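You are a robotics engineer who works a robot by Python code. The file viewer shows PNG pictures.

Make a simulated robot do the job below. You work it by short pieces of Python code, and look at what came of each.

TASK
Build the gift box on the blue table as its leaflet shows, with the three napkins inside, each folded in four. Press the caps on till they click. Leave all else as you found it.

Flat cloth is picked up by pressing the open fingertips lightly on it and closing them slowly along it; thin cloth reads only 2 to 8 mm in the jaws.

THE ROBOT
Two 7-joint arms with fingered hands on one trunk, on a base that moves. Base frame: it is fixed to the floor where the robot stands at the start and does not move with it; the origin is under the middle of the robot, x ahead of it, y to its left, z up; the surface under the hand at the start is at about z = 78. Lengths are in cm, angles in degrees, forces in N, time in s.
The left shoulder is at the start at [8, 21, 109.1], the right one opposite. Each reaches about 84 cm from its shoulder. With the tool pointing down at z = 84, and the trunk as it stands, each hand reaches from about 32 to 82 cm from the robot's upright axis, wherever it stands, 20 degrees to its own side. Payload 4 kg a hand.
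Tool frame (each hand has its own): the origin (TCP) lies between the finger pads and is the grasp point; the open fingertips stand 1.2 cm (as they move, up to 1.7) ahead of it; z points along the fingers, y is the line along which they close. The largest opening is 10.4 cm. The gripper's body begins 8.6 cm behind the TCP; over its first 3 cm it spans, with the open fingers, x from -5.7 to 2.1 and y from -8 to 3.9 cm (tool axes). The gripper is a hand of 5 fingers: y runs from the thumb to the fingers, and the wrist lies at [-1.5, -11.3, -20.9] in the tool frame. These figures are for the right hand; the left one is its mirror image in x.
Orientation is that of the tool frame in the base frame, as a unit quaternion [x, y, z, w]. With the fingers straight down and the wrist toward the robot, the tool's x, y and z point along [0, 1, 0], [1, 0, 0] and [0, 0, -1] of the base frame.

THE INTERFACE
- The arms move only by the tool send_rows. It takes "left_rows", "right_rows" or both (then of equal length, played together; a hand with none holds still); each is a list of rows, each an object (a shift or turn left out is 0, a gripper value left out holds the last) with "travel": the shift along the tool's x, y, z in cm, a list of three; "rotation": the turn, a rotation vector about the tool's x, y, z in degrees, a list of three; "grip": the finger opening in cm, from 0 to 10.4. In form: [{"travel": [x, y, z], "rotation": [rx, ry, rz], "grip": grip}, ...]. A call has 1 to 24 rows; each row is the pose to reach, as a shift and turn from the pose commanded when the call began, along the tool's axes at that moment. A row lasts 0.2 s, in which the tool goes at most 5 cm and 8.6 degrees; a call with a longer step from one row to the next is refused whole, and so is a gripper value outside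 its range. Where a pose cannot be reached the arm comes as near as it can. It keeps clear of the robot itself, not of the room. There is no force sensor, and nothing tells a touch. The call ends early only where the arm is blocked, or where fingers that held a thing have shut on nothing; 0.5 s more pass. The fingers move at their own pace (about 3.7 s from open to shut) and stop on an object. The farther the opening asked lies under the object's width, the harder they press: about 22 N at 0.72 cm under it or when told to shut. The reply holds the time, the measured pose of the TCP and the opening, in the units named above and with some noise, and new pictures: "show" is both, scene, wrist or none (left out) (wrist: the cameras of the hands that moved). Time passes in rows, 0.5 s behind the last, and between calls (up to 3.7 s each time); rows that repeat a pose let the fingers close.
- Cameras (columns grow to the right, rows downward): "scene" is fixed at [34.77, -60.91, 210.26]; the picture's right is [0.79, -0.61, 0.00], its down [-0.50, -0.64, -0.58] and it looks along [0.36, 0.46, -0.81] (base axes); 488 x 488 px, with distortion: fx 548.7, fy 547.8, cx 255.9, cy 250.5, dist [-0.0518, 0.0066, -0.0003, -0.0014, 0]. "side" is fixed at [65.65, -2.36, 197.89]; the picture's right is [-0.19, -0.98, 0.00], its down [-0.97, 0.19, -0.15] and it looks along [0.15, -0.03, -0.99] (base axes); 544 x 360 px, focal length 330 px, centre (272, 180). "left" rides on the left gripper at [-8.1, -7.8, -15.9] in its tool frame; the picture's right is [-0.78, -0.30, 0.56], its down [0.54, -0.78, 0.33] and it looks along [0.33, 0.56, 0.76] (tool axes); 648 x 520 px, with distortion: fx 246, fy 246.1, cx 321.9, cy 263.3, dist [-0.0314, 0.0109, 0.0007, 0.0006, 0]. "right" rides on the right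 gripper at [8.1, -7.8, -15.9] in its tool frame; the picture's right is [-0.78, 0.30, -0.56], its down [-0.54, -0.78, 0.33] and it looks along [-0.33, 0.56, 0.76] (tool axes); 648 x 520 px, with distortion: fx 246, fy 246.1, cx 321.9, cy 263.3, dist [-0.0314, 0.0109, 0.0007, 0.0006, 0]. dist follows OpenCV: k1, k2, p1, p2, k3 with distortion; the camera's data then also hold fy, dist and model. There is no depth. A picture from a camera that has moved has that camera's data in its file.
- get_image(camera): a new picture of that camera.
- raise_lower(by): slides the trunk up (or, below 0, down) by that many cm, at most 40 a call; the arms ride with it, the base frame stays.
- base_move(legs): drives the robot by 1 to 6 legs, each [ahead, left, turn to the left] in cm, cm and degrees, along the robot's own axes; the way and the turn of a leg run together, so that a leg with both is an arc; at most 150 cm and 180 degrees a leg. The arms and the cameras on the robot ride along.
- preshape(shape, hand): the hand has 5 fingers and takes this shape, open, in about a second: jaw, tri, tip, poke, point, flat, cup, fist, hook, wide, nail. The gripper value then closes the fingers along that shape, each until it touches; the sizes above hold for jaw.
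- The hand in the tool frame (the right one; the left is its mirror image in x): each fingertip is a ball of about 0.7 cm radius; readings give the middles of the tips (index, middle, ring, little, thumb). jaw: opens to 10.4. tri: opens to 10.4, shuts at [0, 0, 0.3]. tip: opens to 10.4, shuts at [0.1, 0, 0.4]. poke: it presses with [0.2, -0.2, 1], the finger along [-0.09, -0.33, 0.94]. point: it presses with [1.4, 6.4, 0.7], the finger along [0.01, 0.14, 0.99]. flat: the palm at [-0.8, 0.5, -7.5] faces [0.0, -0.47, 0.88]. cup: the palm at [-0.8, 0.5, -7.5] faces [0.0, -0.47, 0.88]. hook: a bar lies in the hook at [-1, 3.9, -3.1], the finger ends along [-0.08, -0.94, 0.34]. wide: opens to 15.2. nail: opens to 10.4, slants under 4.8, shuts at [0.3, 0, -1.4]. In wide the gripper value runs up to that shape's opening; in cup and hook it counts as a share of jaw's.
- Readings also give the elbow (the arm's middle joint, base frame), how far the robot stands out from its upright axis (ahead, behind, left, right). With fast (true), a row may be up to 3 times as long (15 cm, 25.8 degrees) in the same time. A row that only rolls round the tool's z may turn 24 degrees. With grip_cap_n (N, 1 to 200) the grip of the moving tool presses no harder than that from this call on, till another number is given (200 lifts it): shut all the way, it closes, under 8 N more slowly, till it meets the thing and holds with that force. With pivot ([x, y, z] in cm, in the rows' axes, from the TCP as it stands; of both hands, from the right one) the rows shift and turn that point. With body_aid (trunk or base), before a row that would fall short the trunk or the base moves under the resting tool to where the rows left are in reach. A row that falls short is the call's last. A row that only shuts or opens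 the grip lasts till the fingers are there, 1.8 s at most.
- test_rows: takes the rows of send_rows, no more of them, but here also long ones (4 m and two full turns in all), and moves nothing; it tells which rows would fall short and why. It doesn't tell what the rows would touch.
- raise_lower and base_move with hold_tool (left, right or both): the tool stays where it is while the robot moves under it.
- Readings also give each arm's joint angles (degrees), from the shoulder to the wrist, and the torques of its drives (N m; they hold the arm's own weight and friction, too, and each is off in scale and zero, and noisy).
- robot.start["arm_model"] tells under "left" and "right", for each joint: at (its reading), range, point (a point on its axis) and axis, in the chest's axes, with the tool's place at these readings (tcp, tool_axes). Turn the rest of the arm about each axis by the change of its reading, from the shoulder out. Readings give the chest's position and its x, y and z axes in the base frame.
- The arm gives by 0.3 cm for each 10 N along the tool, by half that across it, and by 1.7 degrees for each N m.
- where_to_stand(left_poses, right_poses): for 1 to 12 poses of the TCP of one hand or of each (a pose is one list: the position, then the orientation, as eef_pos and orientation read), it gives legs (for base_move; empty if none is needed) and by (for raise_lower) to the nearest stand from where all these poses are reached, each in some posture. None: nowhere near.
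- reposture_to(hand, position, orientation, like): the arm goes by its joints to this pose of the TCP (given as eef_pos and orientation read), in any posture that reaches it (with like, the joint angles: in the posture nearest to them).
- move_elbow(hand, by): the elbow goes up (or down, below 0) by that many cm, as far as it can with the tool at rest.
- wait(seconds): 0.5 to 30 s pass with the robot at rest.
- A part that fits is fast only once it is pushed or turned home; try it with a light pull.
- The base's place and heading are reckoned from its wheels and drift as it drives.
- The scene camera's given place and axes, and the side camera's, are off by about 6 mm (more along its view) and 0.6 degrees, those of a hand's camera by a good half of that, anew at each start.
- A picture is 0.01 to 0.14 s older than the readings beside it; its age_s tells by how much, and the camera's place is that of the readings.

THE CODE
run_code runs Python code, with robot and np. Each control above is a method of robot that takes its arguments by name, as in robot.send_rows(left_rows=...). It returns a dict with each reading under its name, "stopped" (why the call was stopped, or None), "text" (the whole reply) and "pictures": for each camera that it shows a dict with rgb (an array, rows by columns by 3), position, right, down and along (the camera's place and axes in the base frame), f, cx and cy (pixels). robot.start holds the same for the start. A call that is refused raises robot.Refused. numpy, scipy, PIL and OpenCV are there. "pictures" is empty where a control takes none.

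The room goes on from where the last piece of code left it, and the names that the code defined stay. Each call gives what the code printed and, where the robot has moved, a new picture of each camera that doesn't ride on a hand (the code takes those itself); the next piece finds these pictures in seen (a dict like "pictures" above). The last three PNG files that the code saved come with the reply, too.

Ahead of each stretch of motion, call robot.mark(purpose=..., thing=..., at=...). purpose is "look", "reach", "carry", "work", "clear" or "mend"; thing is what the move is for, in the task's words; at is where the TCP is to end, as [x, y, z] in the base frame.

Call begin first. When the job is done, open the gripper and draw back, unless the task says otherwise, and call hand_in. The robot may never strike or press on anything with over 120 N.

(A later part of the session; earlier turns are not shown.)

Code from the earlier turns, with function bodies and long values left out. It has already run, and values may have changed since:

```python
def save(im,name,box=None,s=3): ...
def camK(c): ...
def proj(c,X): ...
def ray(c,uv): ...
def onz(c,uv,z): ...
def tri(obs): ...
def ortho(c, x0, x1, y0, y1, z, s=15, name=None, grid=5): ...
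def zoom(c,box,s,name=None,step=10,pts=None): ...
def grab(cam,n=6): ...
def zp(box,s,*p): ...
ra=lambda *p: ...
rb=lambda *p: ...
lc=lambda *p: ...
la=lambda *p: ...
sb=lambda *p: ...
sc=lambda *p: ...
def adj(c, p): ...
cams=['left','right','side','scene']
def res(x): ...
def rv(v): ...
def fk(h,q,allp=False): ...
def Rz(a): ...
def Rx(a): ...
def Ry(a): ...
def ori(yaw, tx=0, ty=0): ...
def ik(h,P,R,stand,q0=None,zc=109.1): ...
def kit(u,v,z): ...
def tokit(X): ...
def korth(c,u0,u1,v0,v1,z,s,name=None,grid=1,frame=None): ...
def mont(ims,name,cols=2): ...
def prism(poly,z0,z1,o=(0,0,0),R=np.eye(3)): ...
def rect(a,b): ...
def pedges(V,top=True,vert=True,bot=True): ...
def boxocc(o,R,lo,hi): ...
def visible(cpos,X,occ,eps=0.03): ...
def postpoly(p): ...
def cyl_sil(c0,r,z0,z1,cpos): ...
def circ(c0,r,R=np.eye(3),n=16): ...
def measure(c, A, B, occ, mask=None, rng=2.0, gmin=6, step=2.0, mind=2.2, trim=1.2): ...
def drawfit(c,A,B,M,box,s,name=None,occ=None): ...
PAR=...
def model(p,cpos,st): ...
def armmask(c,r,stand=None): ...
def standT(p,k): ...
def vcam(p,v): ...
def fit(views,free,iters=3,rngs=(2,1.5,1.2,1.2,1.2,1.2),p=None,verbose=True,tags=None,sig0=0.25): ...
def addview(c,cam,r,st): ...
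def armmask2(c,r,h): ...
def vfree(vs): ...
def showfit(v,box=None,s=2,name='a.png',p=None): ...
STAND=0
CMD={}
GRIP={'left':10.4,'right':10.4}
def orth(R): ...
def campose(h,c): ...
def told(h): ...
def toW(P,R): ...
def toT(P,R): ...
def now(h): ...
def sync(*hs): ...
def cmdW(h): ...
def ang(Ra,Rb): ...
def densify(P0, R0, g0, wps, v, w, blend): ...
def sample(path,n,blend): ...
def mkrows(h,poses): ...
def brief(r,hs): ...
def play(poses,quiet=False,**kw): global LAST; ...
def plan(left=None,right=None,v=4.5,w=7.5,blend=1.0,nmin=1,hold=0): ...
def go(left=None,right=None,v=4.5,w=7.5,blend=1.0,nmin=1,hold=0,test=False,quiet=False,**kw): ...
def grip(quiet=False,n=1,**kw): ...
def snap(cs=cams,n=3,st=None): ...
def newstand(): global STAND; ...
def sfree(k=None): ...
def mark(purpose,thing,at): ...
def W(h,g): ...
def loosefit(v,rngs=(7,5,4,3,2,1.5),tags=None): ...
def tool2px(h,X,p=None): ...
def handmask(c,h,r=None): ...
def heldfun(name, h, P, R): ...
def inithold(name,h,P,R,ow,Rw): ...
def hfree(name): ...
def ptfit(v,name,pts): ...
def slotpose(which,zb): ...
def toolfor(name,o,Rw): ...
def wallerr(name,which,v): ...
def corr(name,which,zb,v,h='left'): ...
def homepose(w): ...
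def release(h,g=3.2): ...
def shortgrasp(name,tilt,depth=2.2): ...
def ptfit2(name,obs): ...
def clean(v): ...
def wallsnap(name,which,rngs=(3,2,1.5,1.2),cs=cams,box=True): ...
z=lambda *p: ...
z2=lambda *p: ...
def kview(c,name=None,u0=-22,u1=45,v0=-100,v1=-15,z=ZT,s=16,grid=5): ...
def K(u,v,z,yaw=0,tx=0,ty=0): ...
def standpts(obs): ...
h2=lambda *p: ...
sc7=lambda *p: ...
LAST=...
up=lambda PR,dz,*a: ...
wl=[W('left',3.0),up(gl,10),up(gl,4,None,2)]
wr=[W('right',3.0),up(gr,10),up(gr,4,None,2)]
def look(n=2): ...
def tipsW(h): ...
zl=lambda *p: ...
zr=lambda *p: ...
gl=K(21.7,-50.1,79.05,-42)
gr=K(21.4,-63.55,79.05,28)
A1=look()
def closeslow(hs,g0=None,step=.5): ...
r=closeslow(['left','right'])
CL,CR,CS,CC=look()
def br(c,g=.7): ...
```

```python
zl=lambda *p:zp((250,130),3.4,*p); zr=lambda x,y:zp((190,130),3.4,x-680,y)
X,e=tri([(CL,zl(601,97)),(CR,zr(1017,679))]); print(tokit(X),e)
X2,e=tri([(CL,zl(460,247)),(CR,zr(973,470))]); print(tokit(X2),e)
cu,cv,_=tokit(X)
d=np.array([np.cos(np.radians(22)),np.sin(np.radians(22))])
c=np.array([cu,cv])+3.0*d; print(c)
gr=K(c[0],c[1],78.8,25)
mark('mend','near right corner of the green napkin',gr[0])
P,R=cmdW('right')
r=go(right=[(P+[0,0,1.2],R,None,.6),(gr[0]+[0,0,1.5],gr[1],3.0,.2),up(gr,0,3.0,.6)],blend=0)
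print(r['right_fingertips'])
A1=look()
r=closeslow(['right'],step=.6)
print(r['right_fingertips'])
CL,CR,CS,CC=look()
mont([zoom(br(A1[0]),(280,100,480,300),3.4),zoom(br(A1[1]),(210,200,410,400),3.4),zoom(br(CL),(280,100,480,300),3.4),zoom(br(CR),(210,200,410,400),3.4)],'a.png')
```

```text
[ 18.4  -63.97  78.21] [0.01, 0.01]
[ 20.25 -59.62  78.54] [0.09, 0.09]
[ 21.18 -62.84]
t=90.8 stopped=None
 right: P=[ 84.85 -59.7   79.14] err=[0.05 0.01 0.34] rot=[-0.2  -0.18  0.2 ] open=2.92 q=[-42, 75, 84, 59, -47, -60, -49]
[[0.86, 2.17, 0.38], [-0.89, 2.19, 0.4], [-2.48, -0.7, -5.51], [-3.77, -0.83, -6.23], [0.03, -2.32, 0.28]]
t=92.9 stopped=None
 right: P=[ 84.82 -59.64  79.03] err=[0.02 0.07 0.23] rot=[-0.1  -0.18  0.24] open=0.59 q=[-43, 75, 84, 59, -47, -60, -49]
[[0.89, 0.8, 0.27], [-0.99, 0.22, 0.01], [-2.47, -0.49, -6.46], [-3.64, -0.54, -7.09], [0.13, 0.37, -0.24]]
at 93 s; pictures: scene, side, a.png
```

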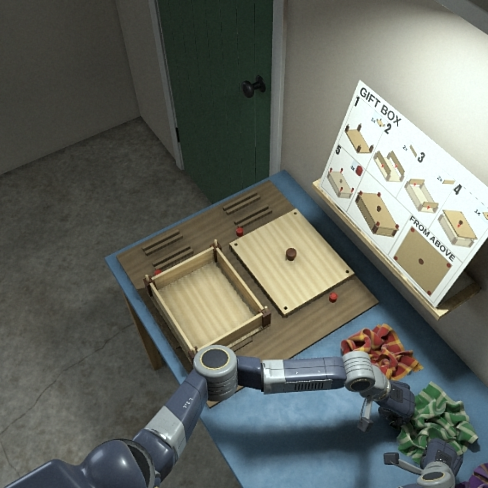

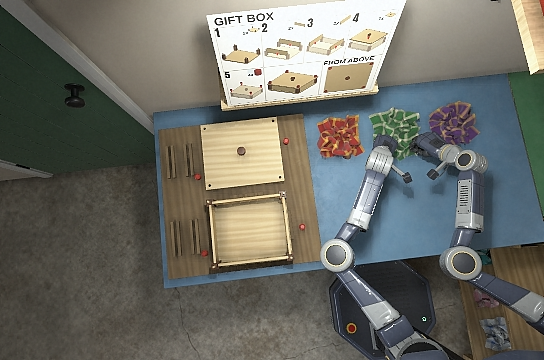

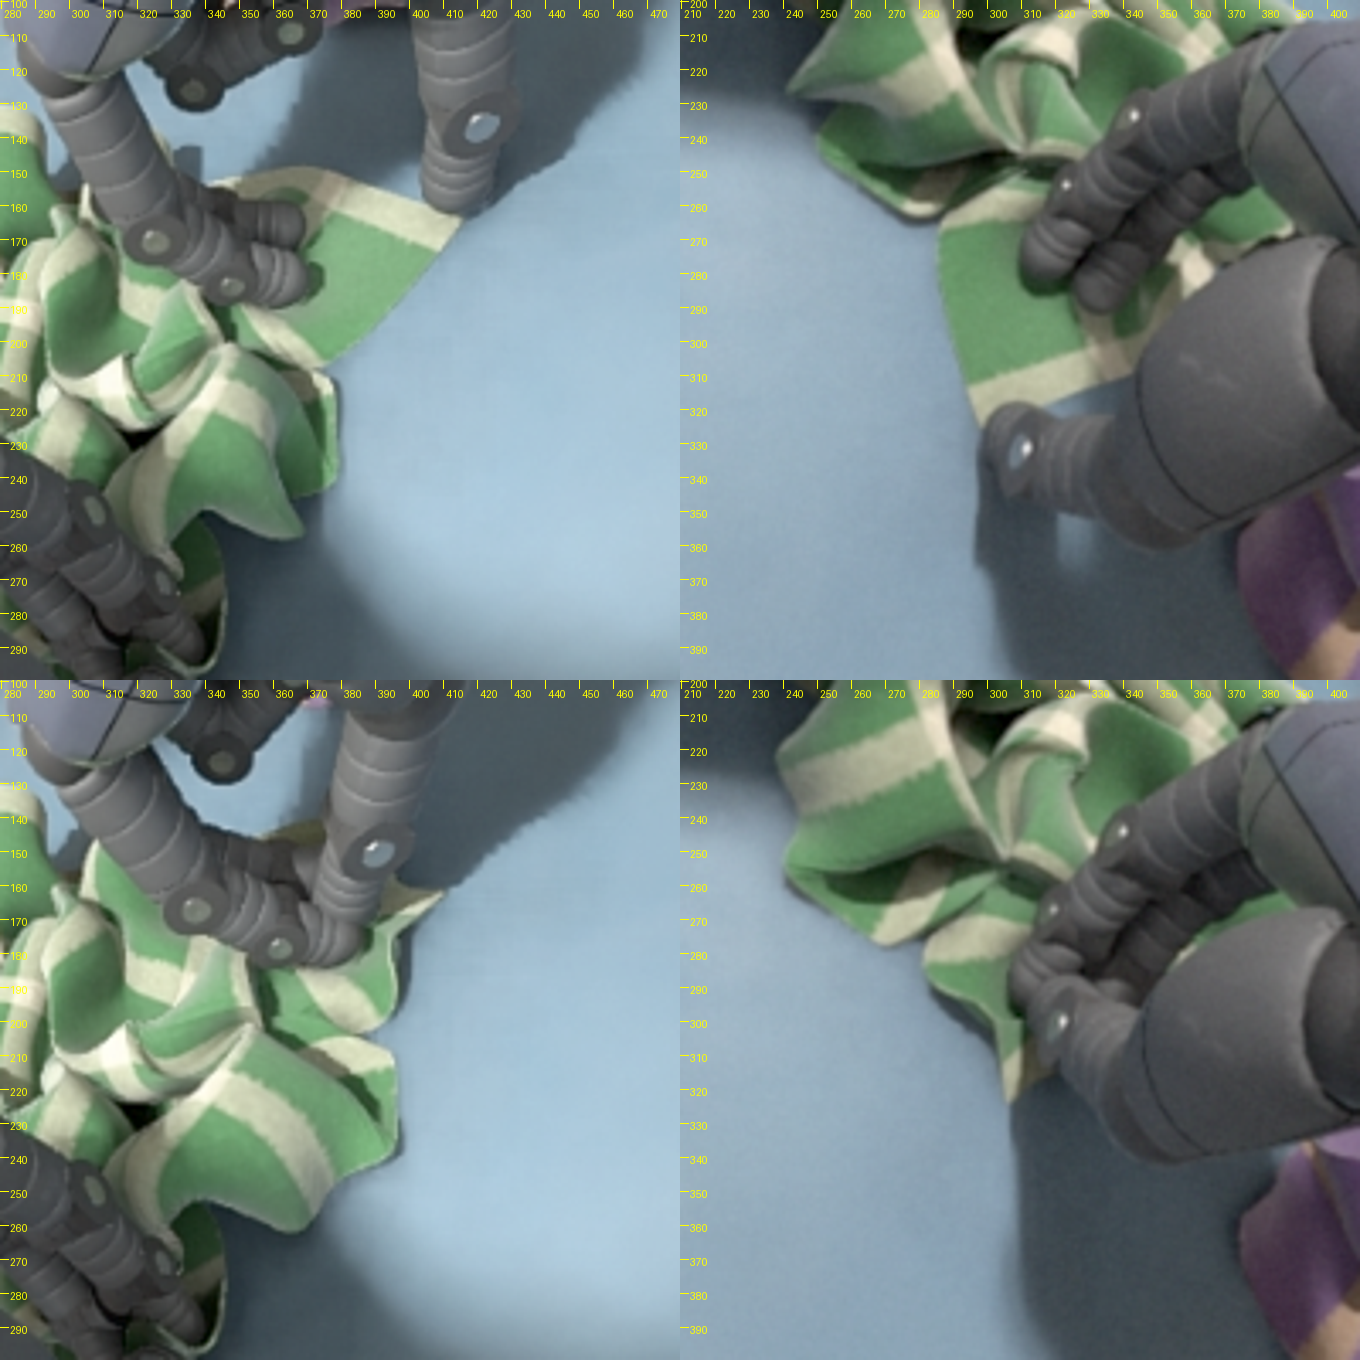

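```python
def kp(h): return tokit(cmdW(h)[0])
mark('work','green napkin',kit(10,-48,96))
r=go(left=[W('left',None),K(21.5,-50,81.5,-42)+(None,1.),K(18,-49,88,-35),K(12,-47.5,96,-28)],right=[W('right',None),K(21,-62.9,81.5,25)+(None,1.),K(18,-64.5,88,25),K(12,-66.5,96,25)],v=2.2)
print(r['left_fingertips'],r['right_fingertips'])
CL,CR,CS,CC=look()
save(br(CL),'a.png',None,1.8);save(br(CR),'b.png',None,1.8);zoom(CC,(300,300,488,488),5,'c.png')
```

```text
!! stopped in row 6 (right hand): the held thing left the tool; the commanded pose is now the measured one
t=94.9 stopped=stopped in row 6 (right hand): the held thing left the tool; the commanded pose is now the measured one
 left: P=[ 83.91 -46.06  85.66] err=[  7.    -2.39 -10.34] rot=[-0.32  0.01 -9.61] open=0.37 q=[29, 80, -79, 67, 77, -59, -2]
 right: P=[ 82.63 -60.55  85.55] err=[  7.28   2.05 -10.45] rot=[-0.22  0.01  0.3 ] open=0.0 q=[-46, 81, 82, 69, -50, -69, -51]
[[-0.87, 0.82, 0.37], [1.08, 0.3, 0.14], [2.53, -0.5, -6.47], [3.77, -0.61, -7.1], [-0.21, -0.06, -0.01]] [[1.02, 0.73, 0.51], [-1.06, 0.07, 0.28], [-2.44, -0.65, -5.94], [-3.52, -0.72, -6.57], [0.22, -0.07, 0.08]]
at 95 s; pictures: scene, side, a.png, b.png, c.png
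```

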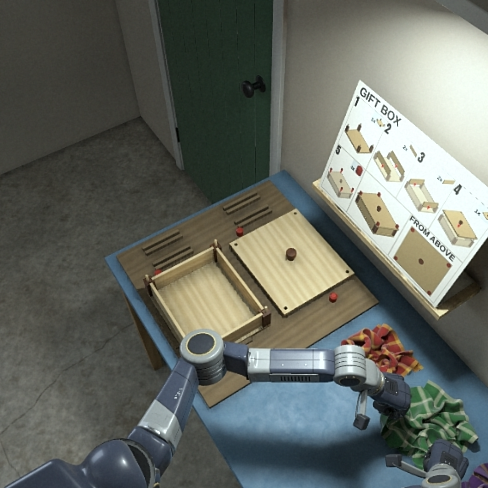

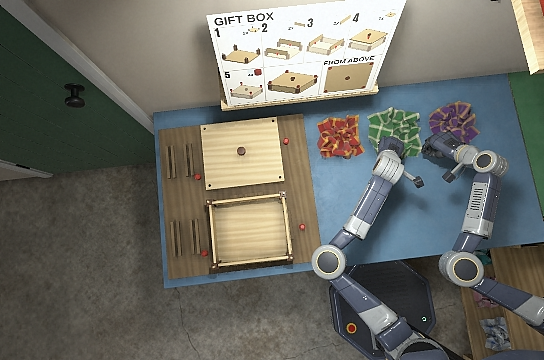

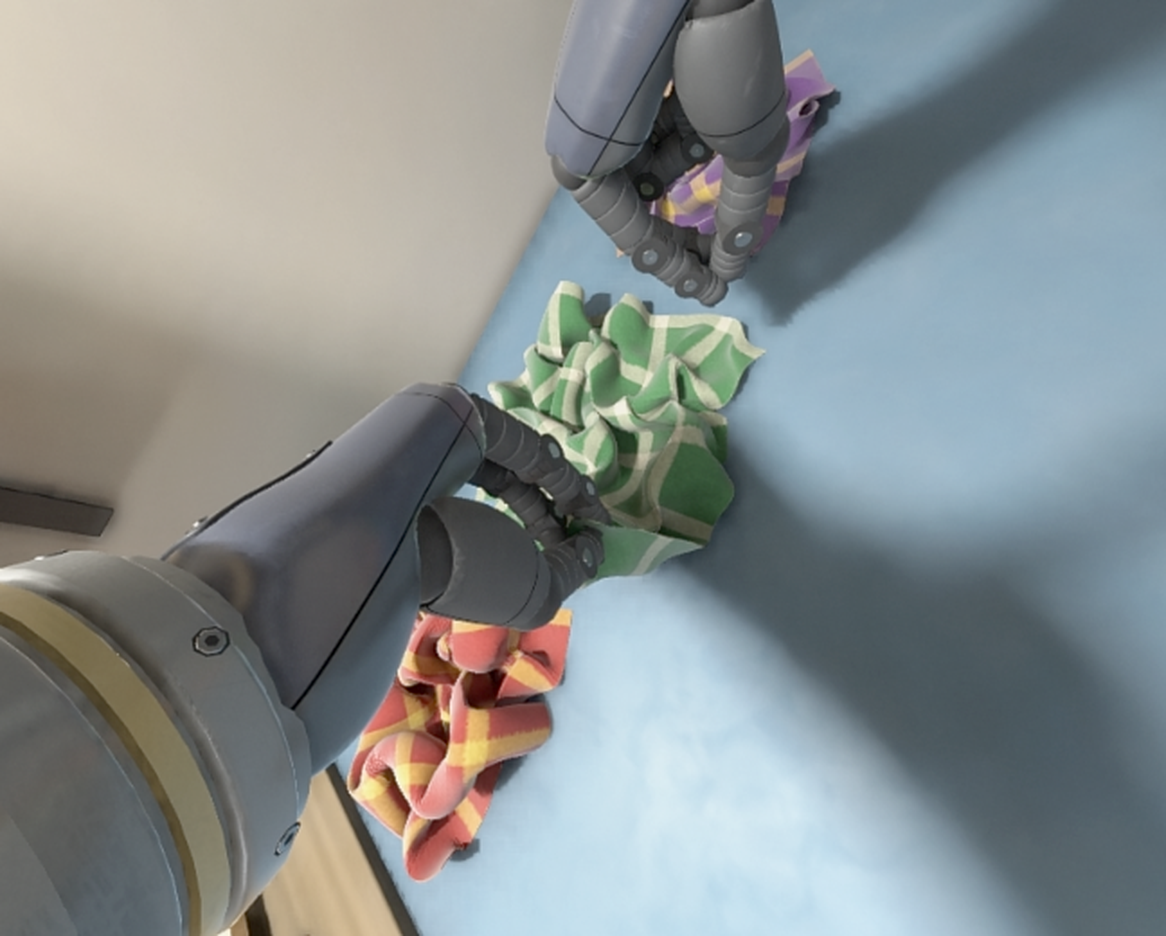

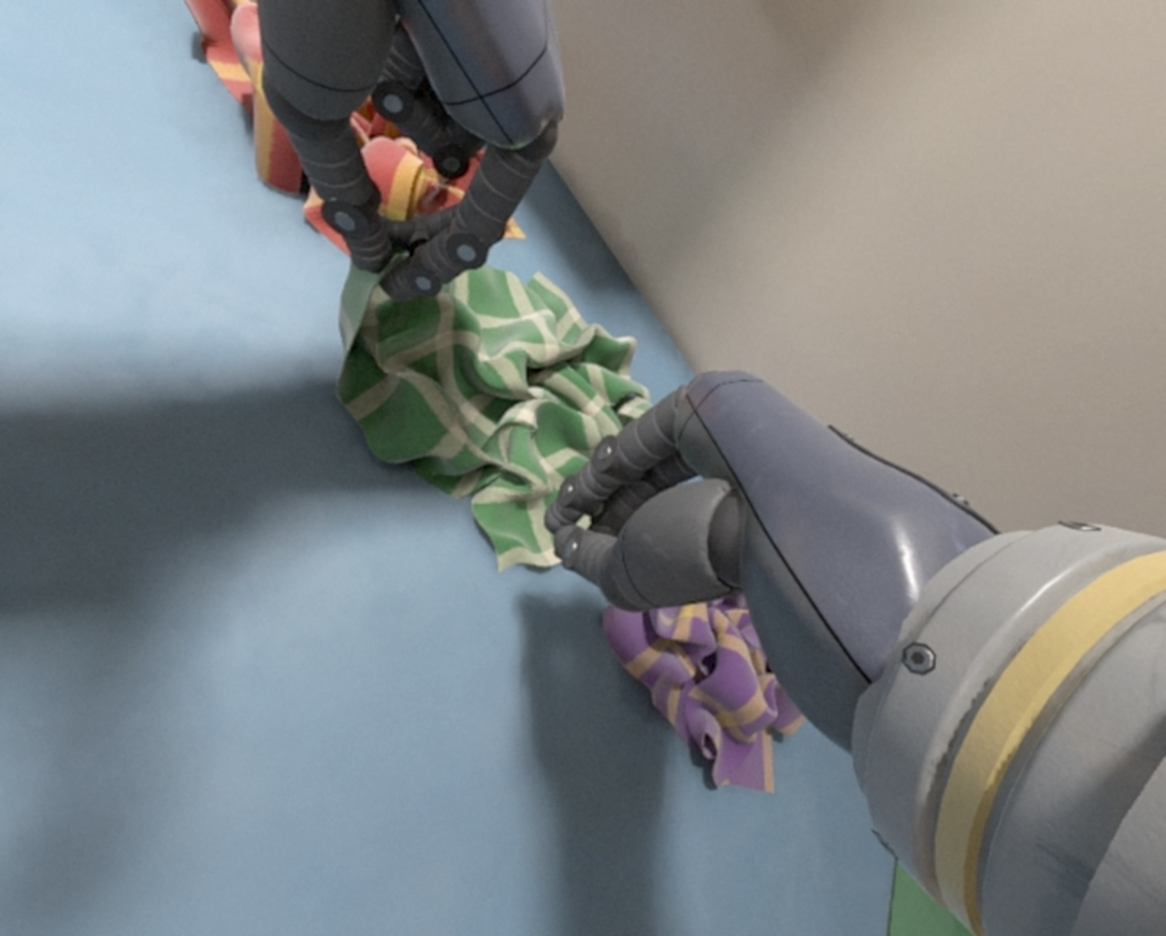

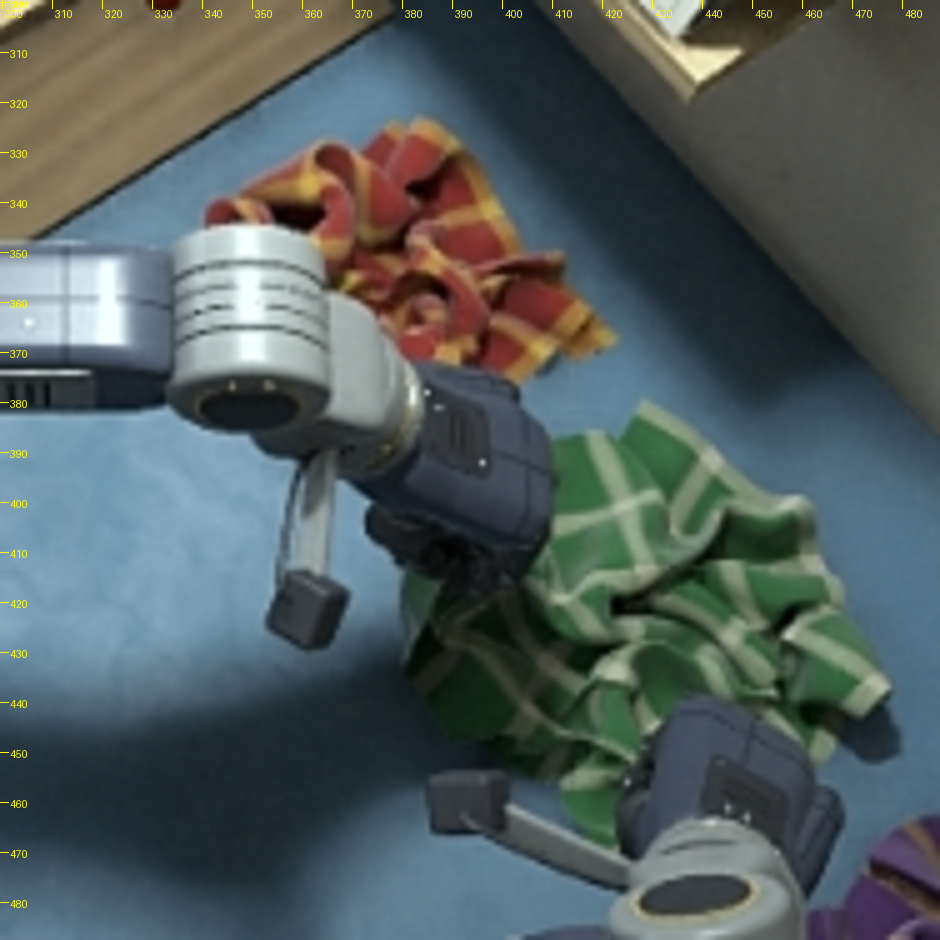

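```python
_play=play
def play(poses,quiet=False,**kw):
    r=_play(poses,True,**kw)
    if r['stopped'] and 'commanded pose is now' in r['stopped']: sync(*poses)
    if not quiet:
        print(f"t={r['clock']} stopped={r['stopped']}")
        for h in poses:
            P,R=now(h);Pc,Rc=cmdW(h); print(f" {h}: uvz={tokit(P)} err={tokit(P)-tokit(Pc)} open={r[h+'_opening']} q={np.round(r[h+'_joint angles']).astype(int).tolist()}")
    return r
sync()
mark('mend','near right corner of the green napkin',kit(21,-63,79))
r=robot.preshape(shape='jaw',hand='right'); LAST=r; GRIP['right']=r['right_opening']
CL,CR,CS,CC=look()
zoom(br(CL),(310,140,450,280),7,'a.png');zoom(br(CR),(220,210,360,350),7,'b.png')
mont([kview(c,None,13,33,-72,-52,78.2,30,grid=2) for c in (CL,CR)],'c.png')
```

```text
at 96 s; pictures: scene, side, a.png, b.png, c.png
```

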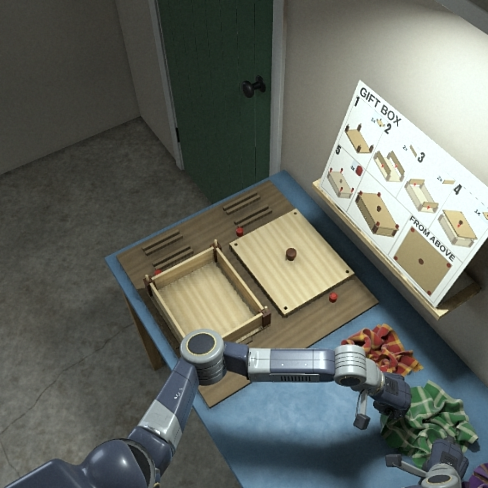

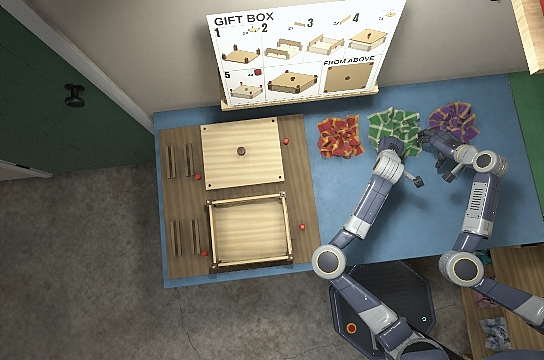

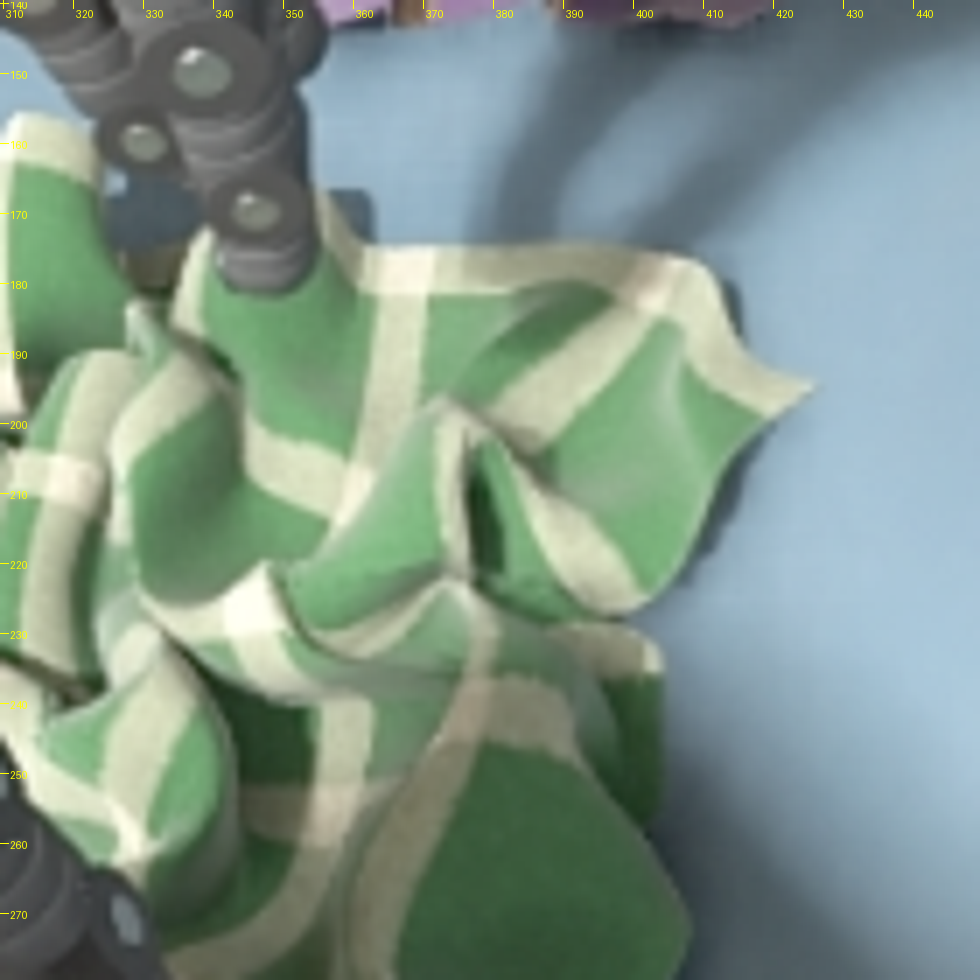

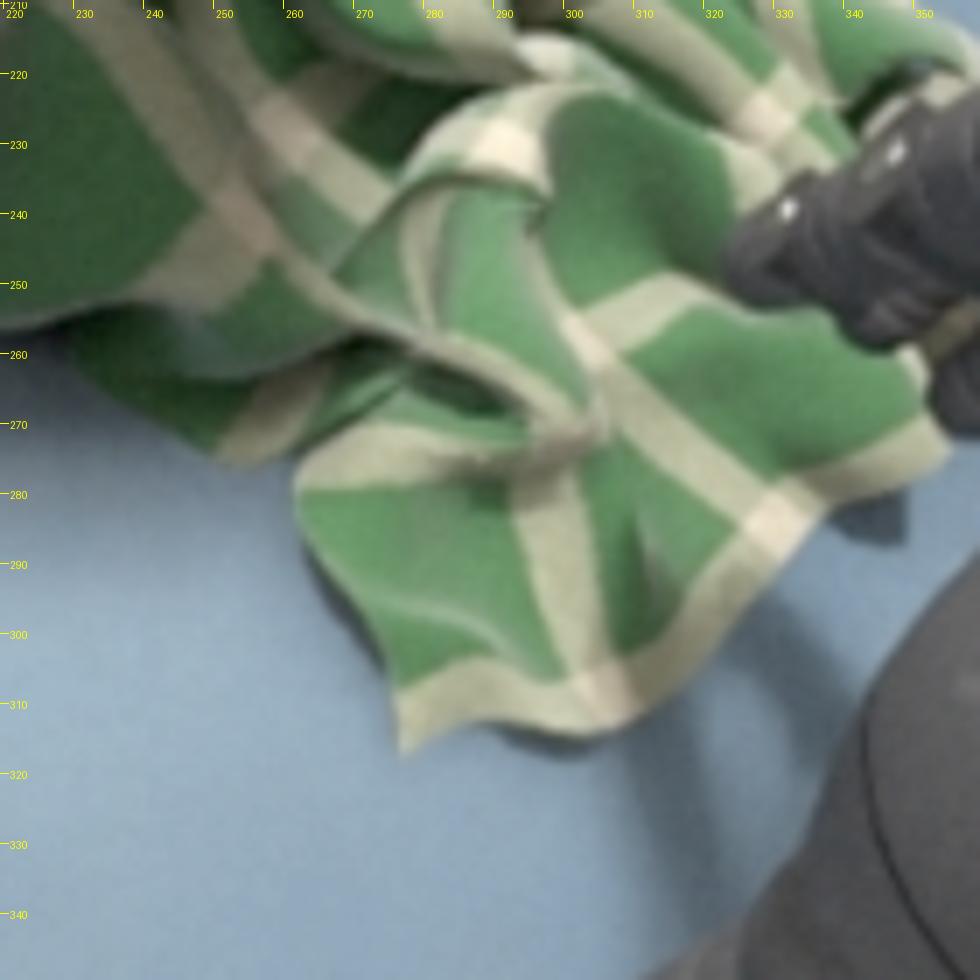

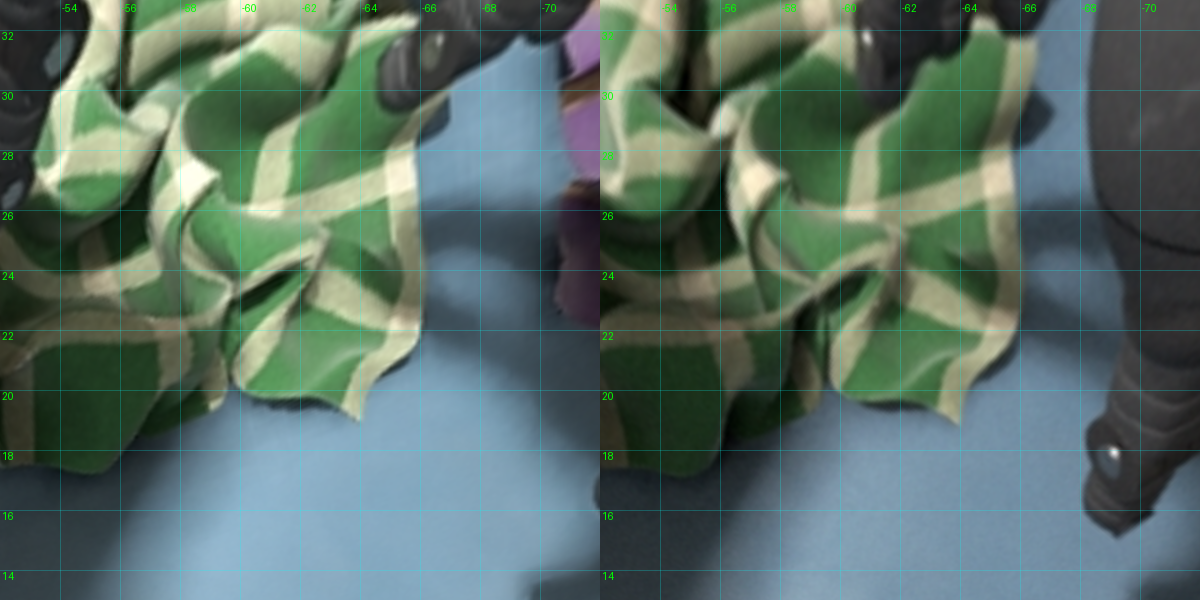

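```python
gr=K(22.0,-63.9,78.9,-3,tx=0)
print(ori(0,2)@[0,-3,0.3],ori(0,2)@[0,3,0.4])
r=go(left=[K(15,-46,87,-35)],right=[W('right',3.5),K(21,-64,85,10),up(gr,3.5)],nmin=11)
print(r['left_fingertips'],r['right_fingertips'])
CL,CR,CS,CC=look()
mont([kview(c,None,13,33,-72,-52,78.2,30,grid=2) for c in (CL,CR)],'c.png')
mont([zoom(br(CL),(250,100,450,300),3.4),zoom(br(CR),(200,180,400,380),3.4)],'a.png')
```

```text
[-3.01  0.   -0.2 ] [ 2.98  0.   -0.5 ]
t=98.8 stopped=None
 left: uvz=[ 15.   -45.97  86.97] err=[-0.    0.03 -0.03] open=0.37 q=[39, 79, -79, 80, 74, -62, 5]
 right: uvz=[ 21.99 -63.87  82.37] err=[-0.01  0.03 -0.03] open=3.4 q=[-47, 76, 79, 60, -67, -56, -10]
[[-0.87, 0.82, 0.37], [1.08, 0.3, 0.14], [2.53, -0.5, -6.47], [3.77, -0.61, -7.1], [-0.21, -0.06, -0.01]] [[0.6, 2.36, 0.35], [-1.09, 2.38, 0.4], [-2.66, 2.53, 0.13], [-4.29, 2.67, -1.23], [-0.05, -2.47, 0.31]]
at 99 s; pictures: scene, side, c.png, a.png
```

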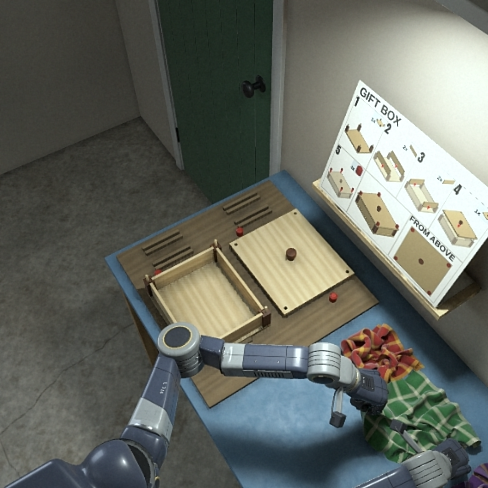

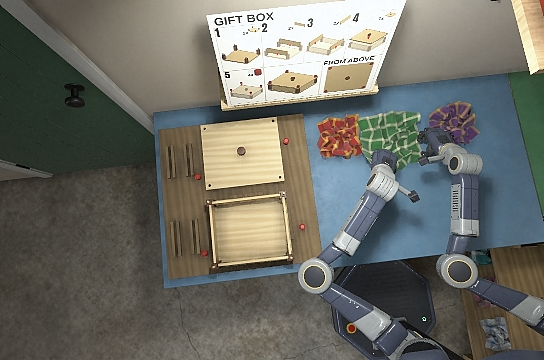

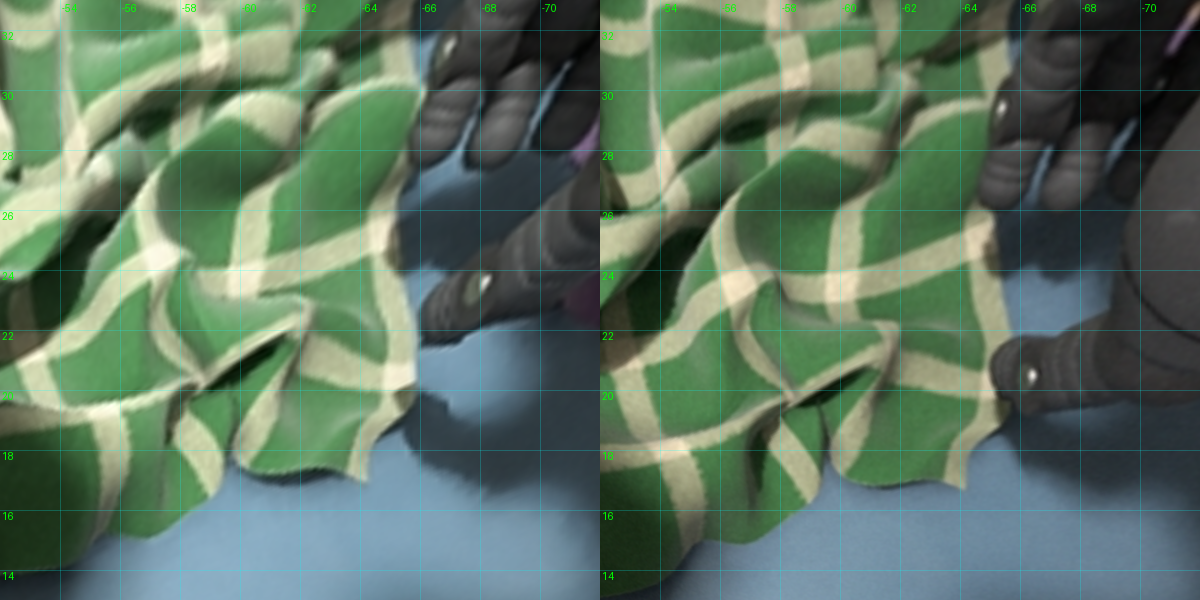

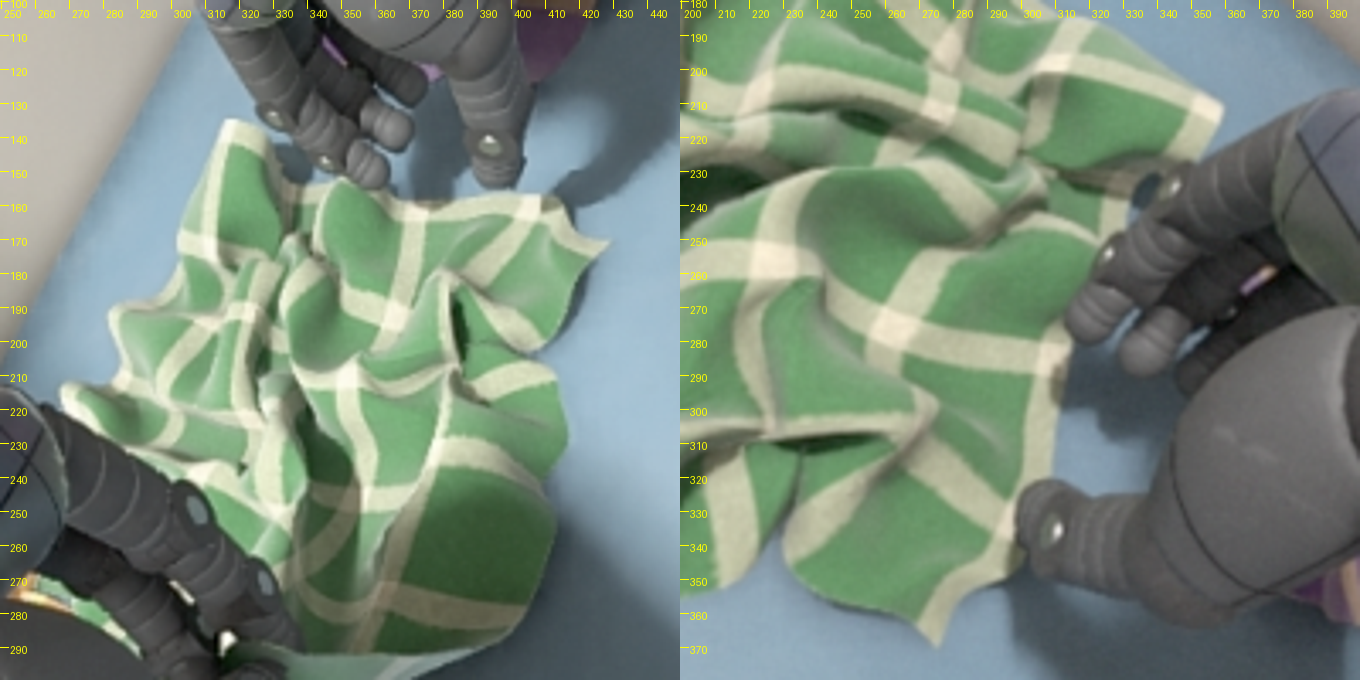

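```python
gr=K(19.95,-63.7,78.9,2,tx=-1.2)
r=go(right=[up(gr,1.8),up(gr,0,None,.7)],v=1.5,blend=.5)
print(r['right_fingertips'])
A1=look()
r=closeslow(['right'],step=.5)
print(r['right_fingertips'])
CL,CR,CS,CC=look()
mont([zoom(br(A1[0]),(320,100,460,240),5),zoom(br(A1[1]),(240,230,380,370),5),zoom(br(CL),(320,100,460,240),5),zoom(br(CR),(240,230,380,370),5)],'a.png')
```

```text
t=100.2 stopped=None
 right: uvz=[ 19.94 -63.65  79.17] err=[-0.01  0.05  0.27] open=3.4 q=[-51, 72, 82, 66, -58, -53, -20]
[[0.6, 2.36, 0.35], [-1.09, 2.38, 0.4], [-2.66, 2.53, 0.13], [-4.29, 2.67, -1.23], [-0.05, -2.47, 0.31]]
t=102.7 stopped=None
 right: uvz=[ 19.95 -63.64  79.12] err=[-0.    0.06  0.22] open=0.37 q=[-51, 72, 82, 66, -57, -53, -20]
[[0.3, 0.96, 0.38], [-1.13, 0.49, 0.1], [-2.79, 0.36, 0.09], [-4.25, 0.55, -1.22], [-0.13, 0.12, -0.06]]
at 103 s; pictures: scene, side, a.png
```

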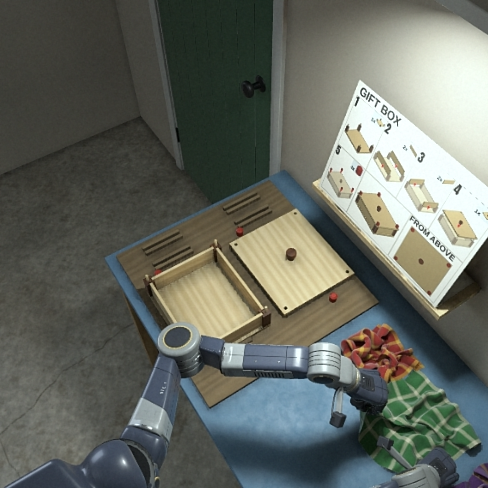

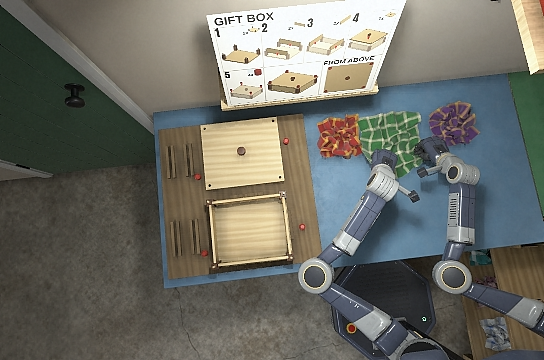

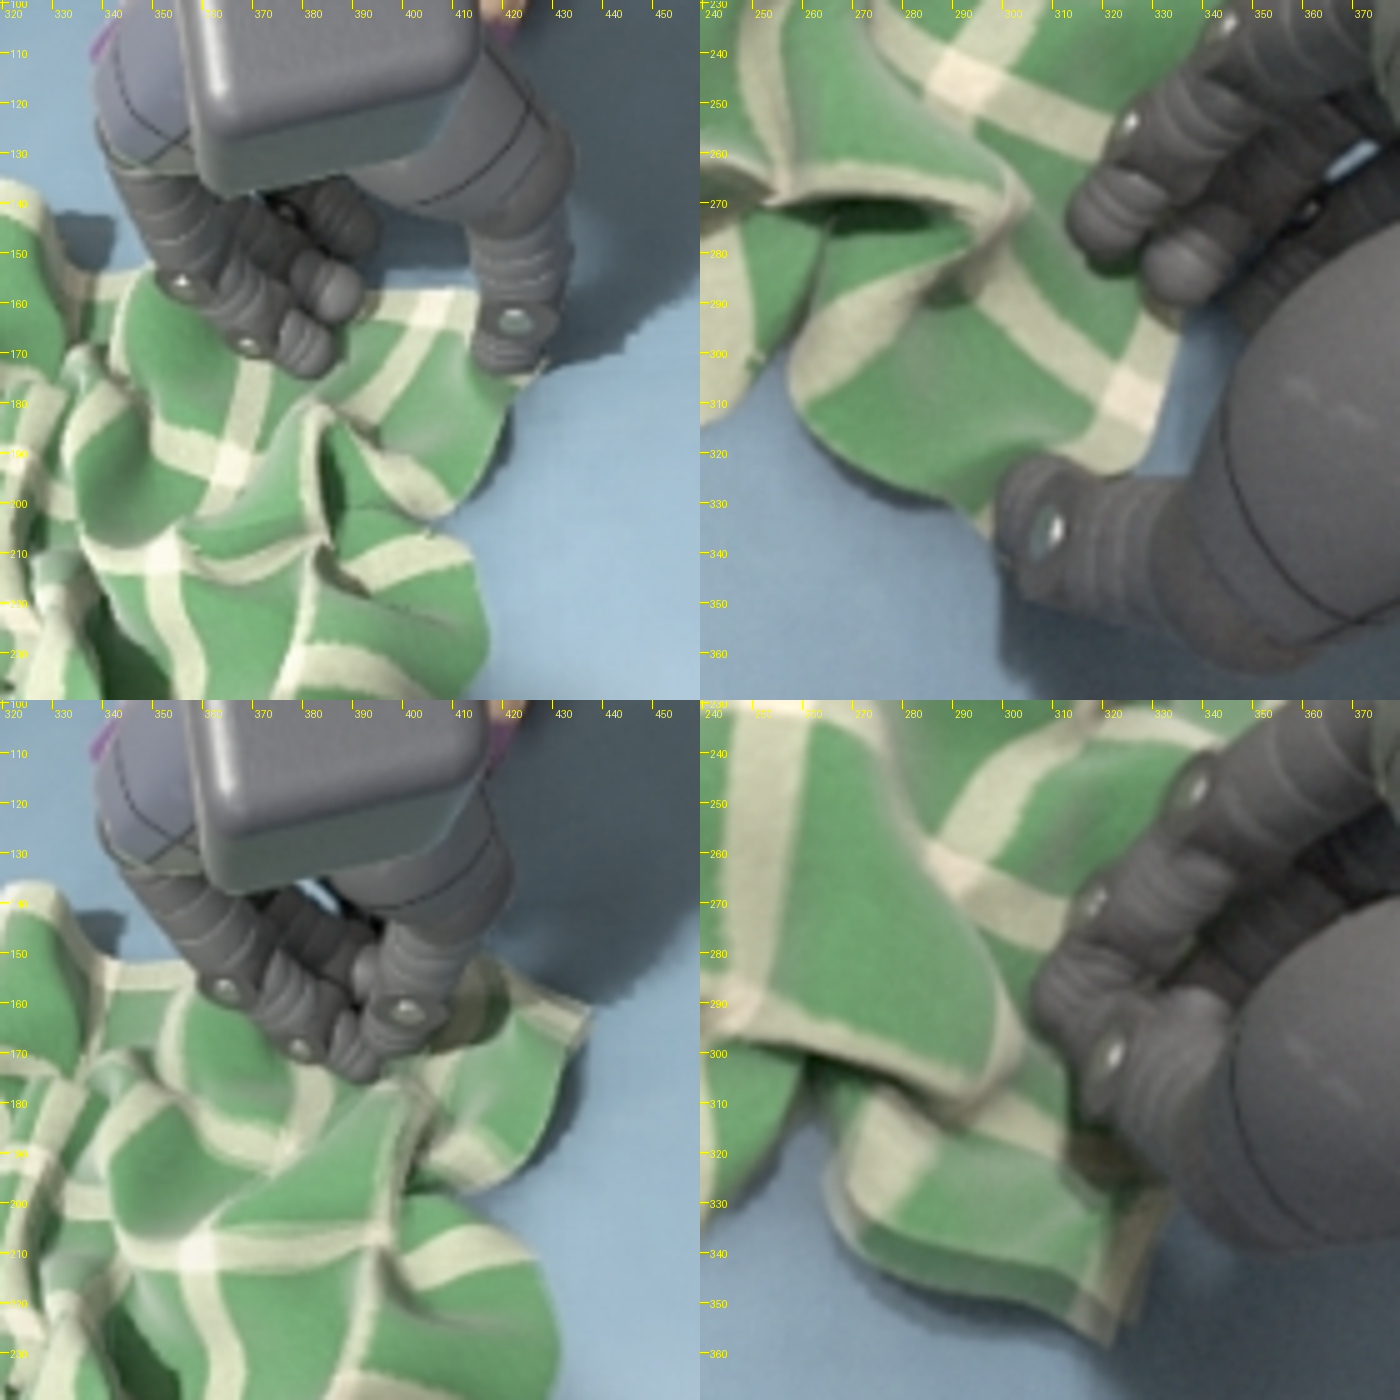

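```python
X,e=tri([(CL,zp((320,100),5,586,545-700+700-0*0)) if False else (CL,zp((320,100),5,588,1008-700)),(CR,zp((240,230),5,1113-700,1348-700))]); print(tokit(X),e)
P,R=cmdW('right')
cu,cv,_=tokit(X)
gr=K(cu+1.9,cv+.5,78.85,8,tx=-5)
mark('mend','near right corner of the green napkin',gr[0])
r=go(right=[(P+[0,0,1.6],R,None,.8),(gr[0]+[0,0,2],gr[1],3.5,.3)],blend=0)
CL,CR,CS,CC=look()
mont([kview(c,None,9,29,-72,-52,78.2,30,grid=2) for c in (CL,CR)],'c.png')
print(tokit(tipsW('right')))
```

```text
[ 16.27 -65.63  78.58] [0.34, 0.34]
t=105.5 stopped=None
 right: uvz=[ 18.18 -65.14  80.84] err=[ 0.01 -0.01 -0.01] open=3.55 q=[-54, 71, 84, 77, -47, -56, -36]
[[ 20.51 -64.22  80.62]
 [ 20.79 -65.9   80.64]
 [ 21.03 -67.49  80.98]
 [ 21.3  -69.08  82.33]
 [ 15.59 -65.52  80.42]]
at 106 s; pictures: scene, side, c.png
```

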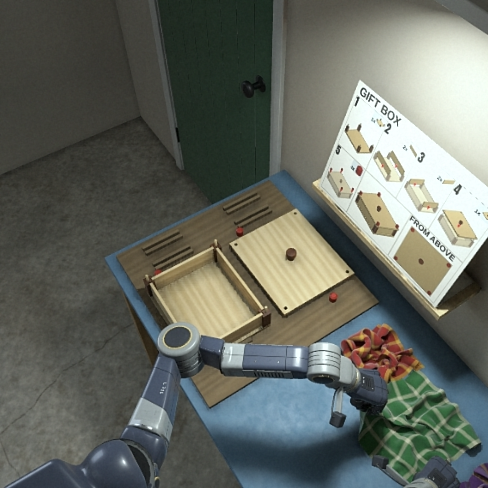

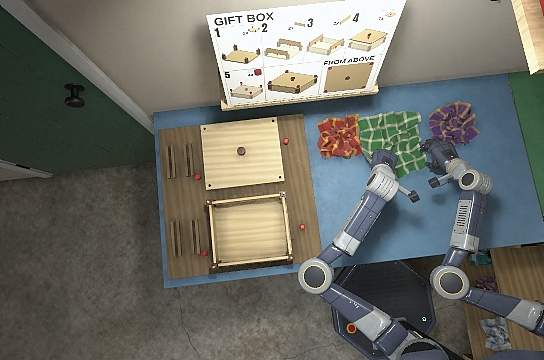

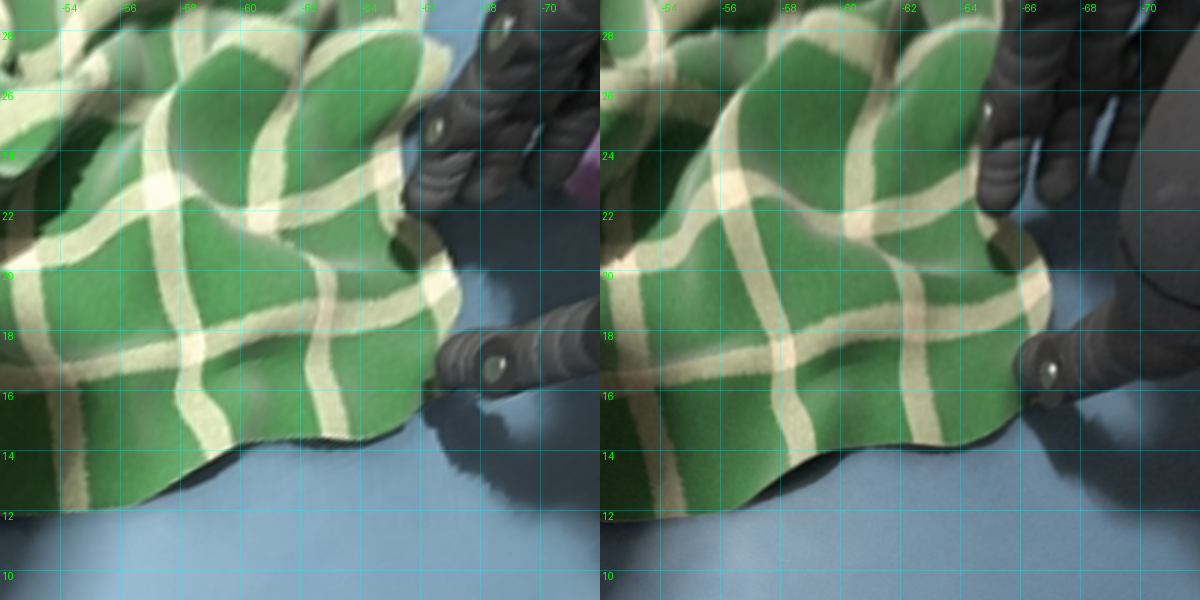

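```python
gr=K(17.15,-65.1,78.95,8,tx=-5)
r=go(right=[up(gr,1.3,4.2),up(gr,0,None,.7)],v=1.5,blend=.3)
ims=[]
def two(boxL=(370,90,500,210),boxR=(240,240,370,360),s=2.7):
    a=vcam(PAR,dict(c=grab('left',1),cam='left',stand=STAND,id=-1)); b=grab('right',1)
    return [zoom(br(a),boxL,s,step=0),zoom(br(b),boxR,s,step=0)]
print(r['right_fingertips']); ims+=two()
for g in (3.2,2.2,1.3,0.6,0):
    r=grip(right=g); print(r['right_fingertips']); ims+=two()
mont(ims,'a.png',4)
```

```text
t=106.6 stopped=None
 right: uvz=[ 17.12 -65.14  79.33] err=[-0.03 -0.04  0.38] open=4.14 q=[-56, 70, 86, 79, -45, -55, -38]
[[0.69, 2.78, 0.43], [-1.08, 2.77, 0.43], [-2.71, 2.8, 0.07], [-4.27, 3.0, -1.22], [-0.04, -2.79, 0.26]]
t=107.7 stopped=None
 right: uvz=[ 17.13 -65.12  78.95] err=[-0.02 -0.02 -0.  ] open=2.26 q=[-56, 69, 86, 79, -44, -54, -38]
[[0.47, 1.33, 0.22], [-1.08, 1.75, 0.29], [-2.7, 1.59, 0.12], [-4.42, 1.85, -1.21], [0.13, -0.8, -0.11]]
t=108.4 stopped=None
 right: uvz=[ 17.21 -65.1   79.16] err=[ 0.06 -0.    0.21] open=2.07 q=[-56, 70, 86, 79, -44, -55, -38]
[[0.65, 1.81, 0.32], [-1.16, 1.78, 0.5], [-2.72, 1.81, 0.16], [-4.31, 2.03, -1.16], [0.03, -1.47, 0.17]]
t=109.3 stopped=None
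 right: uvz=[ 17.14 -65.13  78.96] err=[-0.01 -0.03  0.01] open=1.44 q=[-56, 69, 86, 79, -44, -54, -38]
[[0.62, 1.22, 0.27], [-1.16, 1.28, 0.23], [-2.75, 1.22, 0.15], [-4.37, 1.27, -1.18], [0.12, -0.08, -0.2]]
t=110.2 stopped=None
 right: uvz=[ 17.14 -65.14  79.01] err=[-0.01 -0.04  0.06] open=0.96 q=[-56, 69, 86, 79, -44, -54, -38]
[[0.67, 1.13, 0.41], [-1.13, 1.23, 0.39], [-2.71, 0.77, 0.01], [-4.18, 1.0, -1.18], [0.08, -0.16, -0.09]]
t=111.0 stopped=None
 right: uvz=[ 17.14 -65.13  79.04] err=[-0.01 -0.03  0.09] open=0.67 q=[-56, 69, 86, 79, -44, -55, -38]
[[0.67, 1.13, 0.41], [-1.14, 1.15, 0.26], [-2.76, 0.57, 0.06], [-4.2, 0.8, -1.18], [0.08, -0.16, -0.09]]
at 111 s; pictures: scene, side, a.png
```

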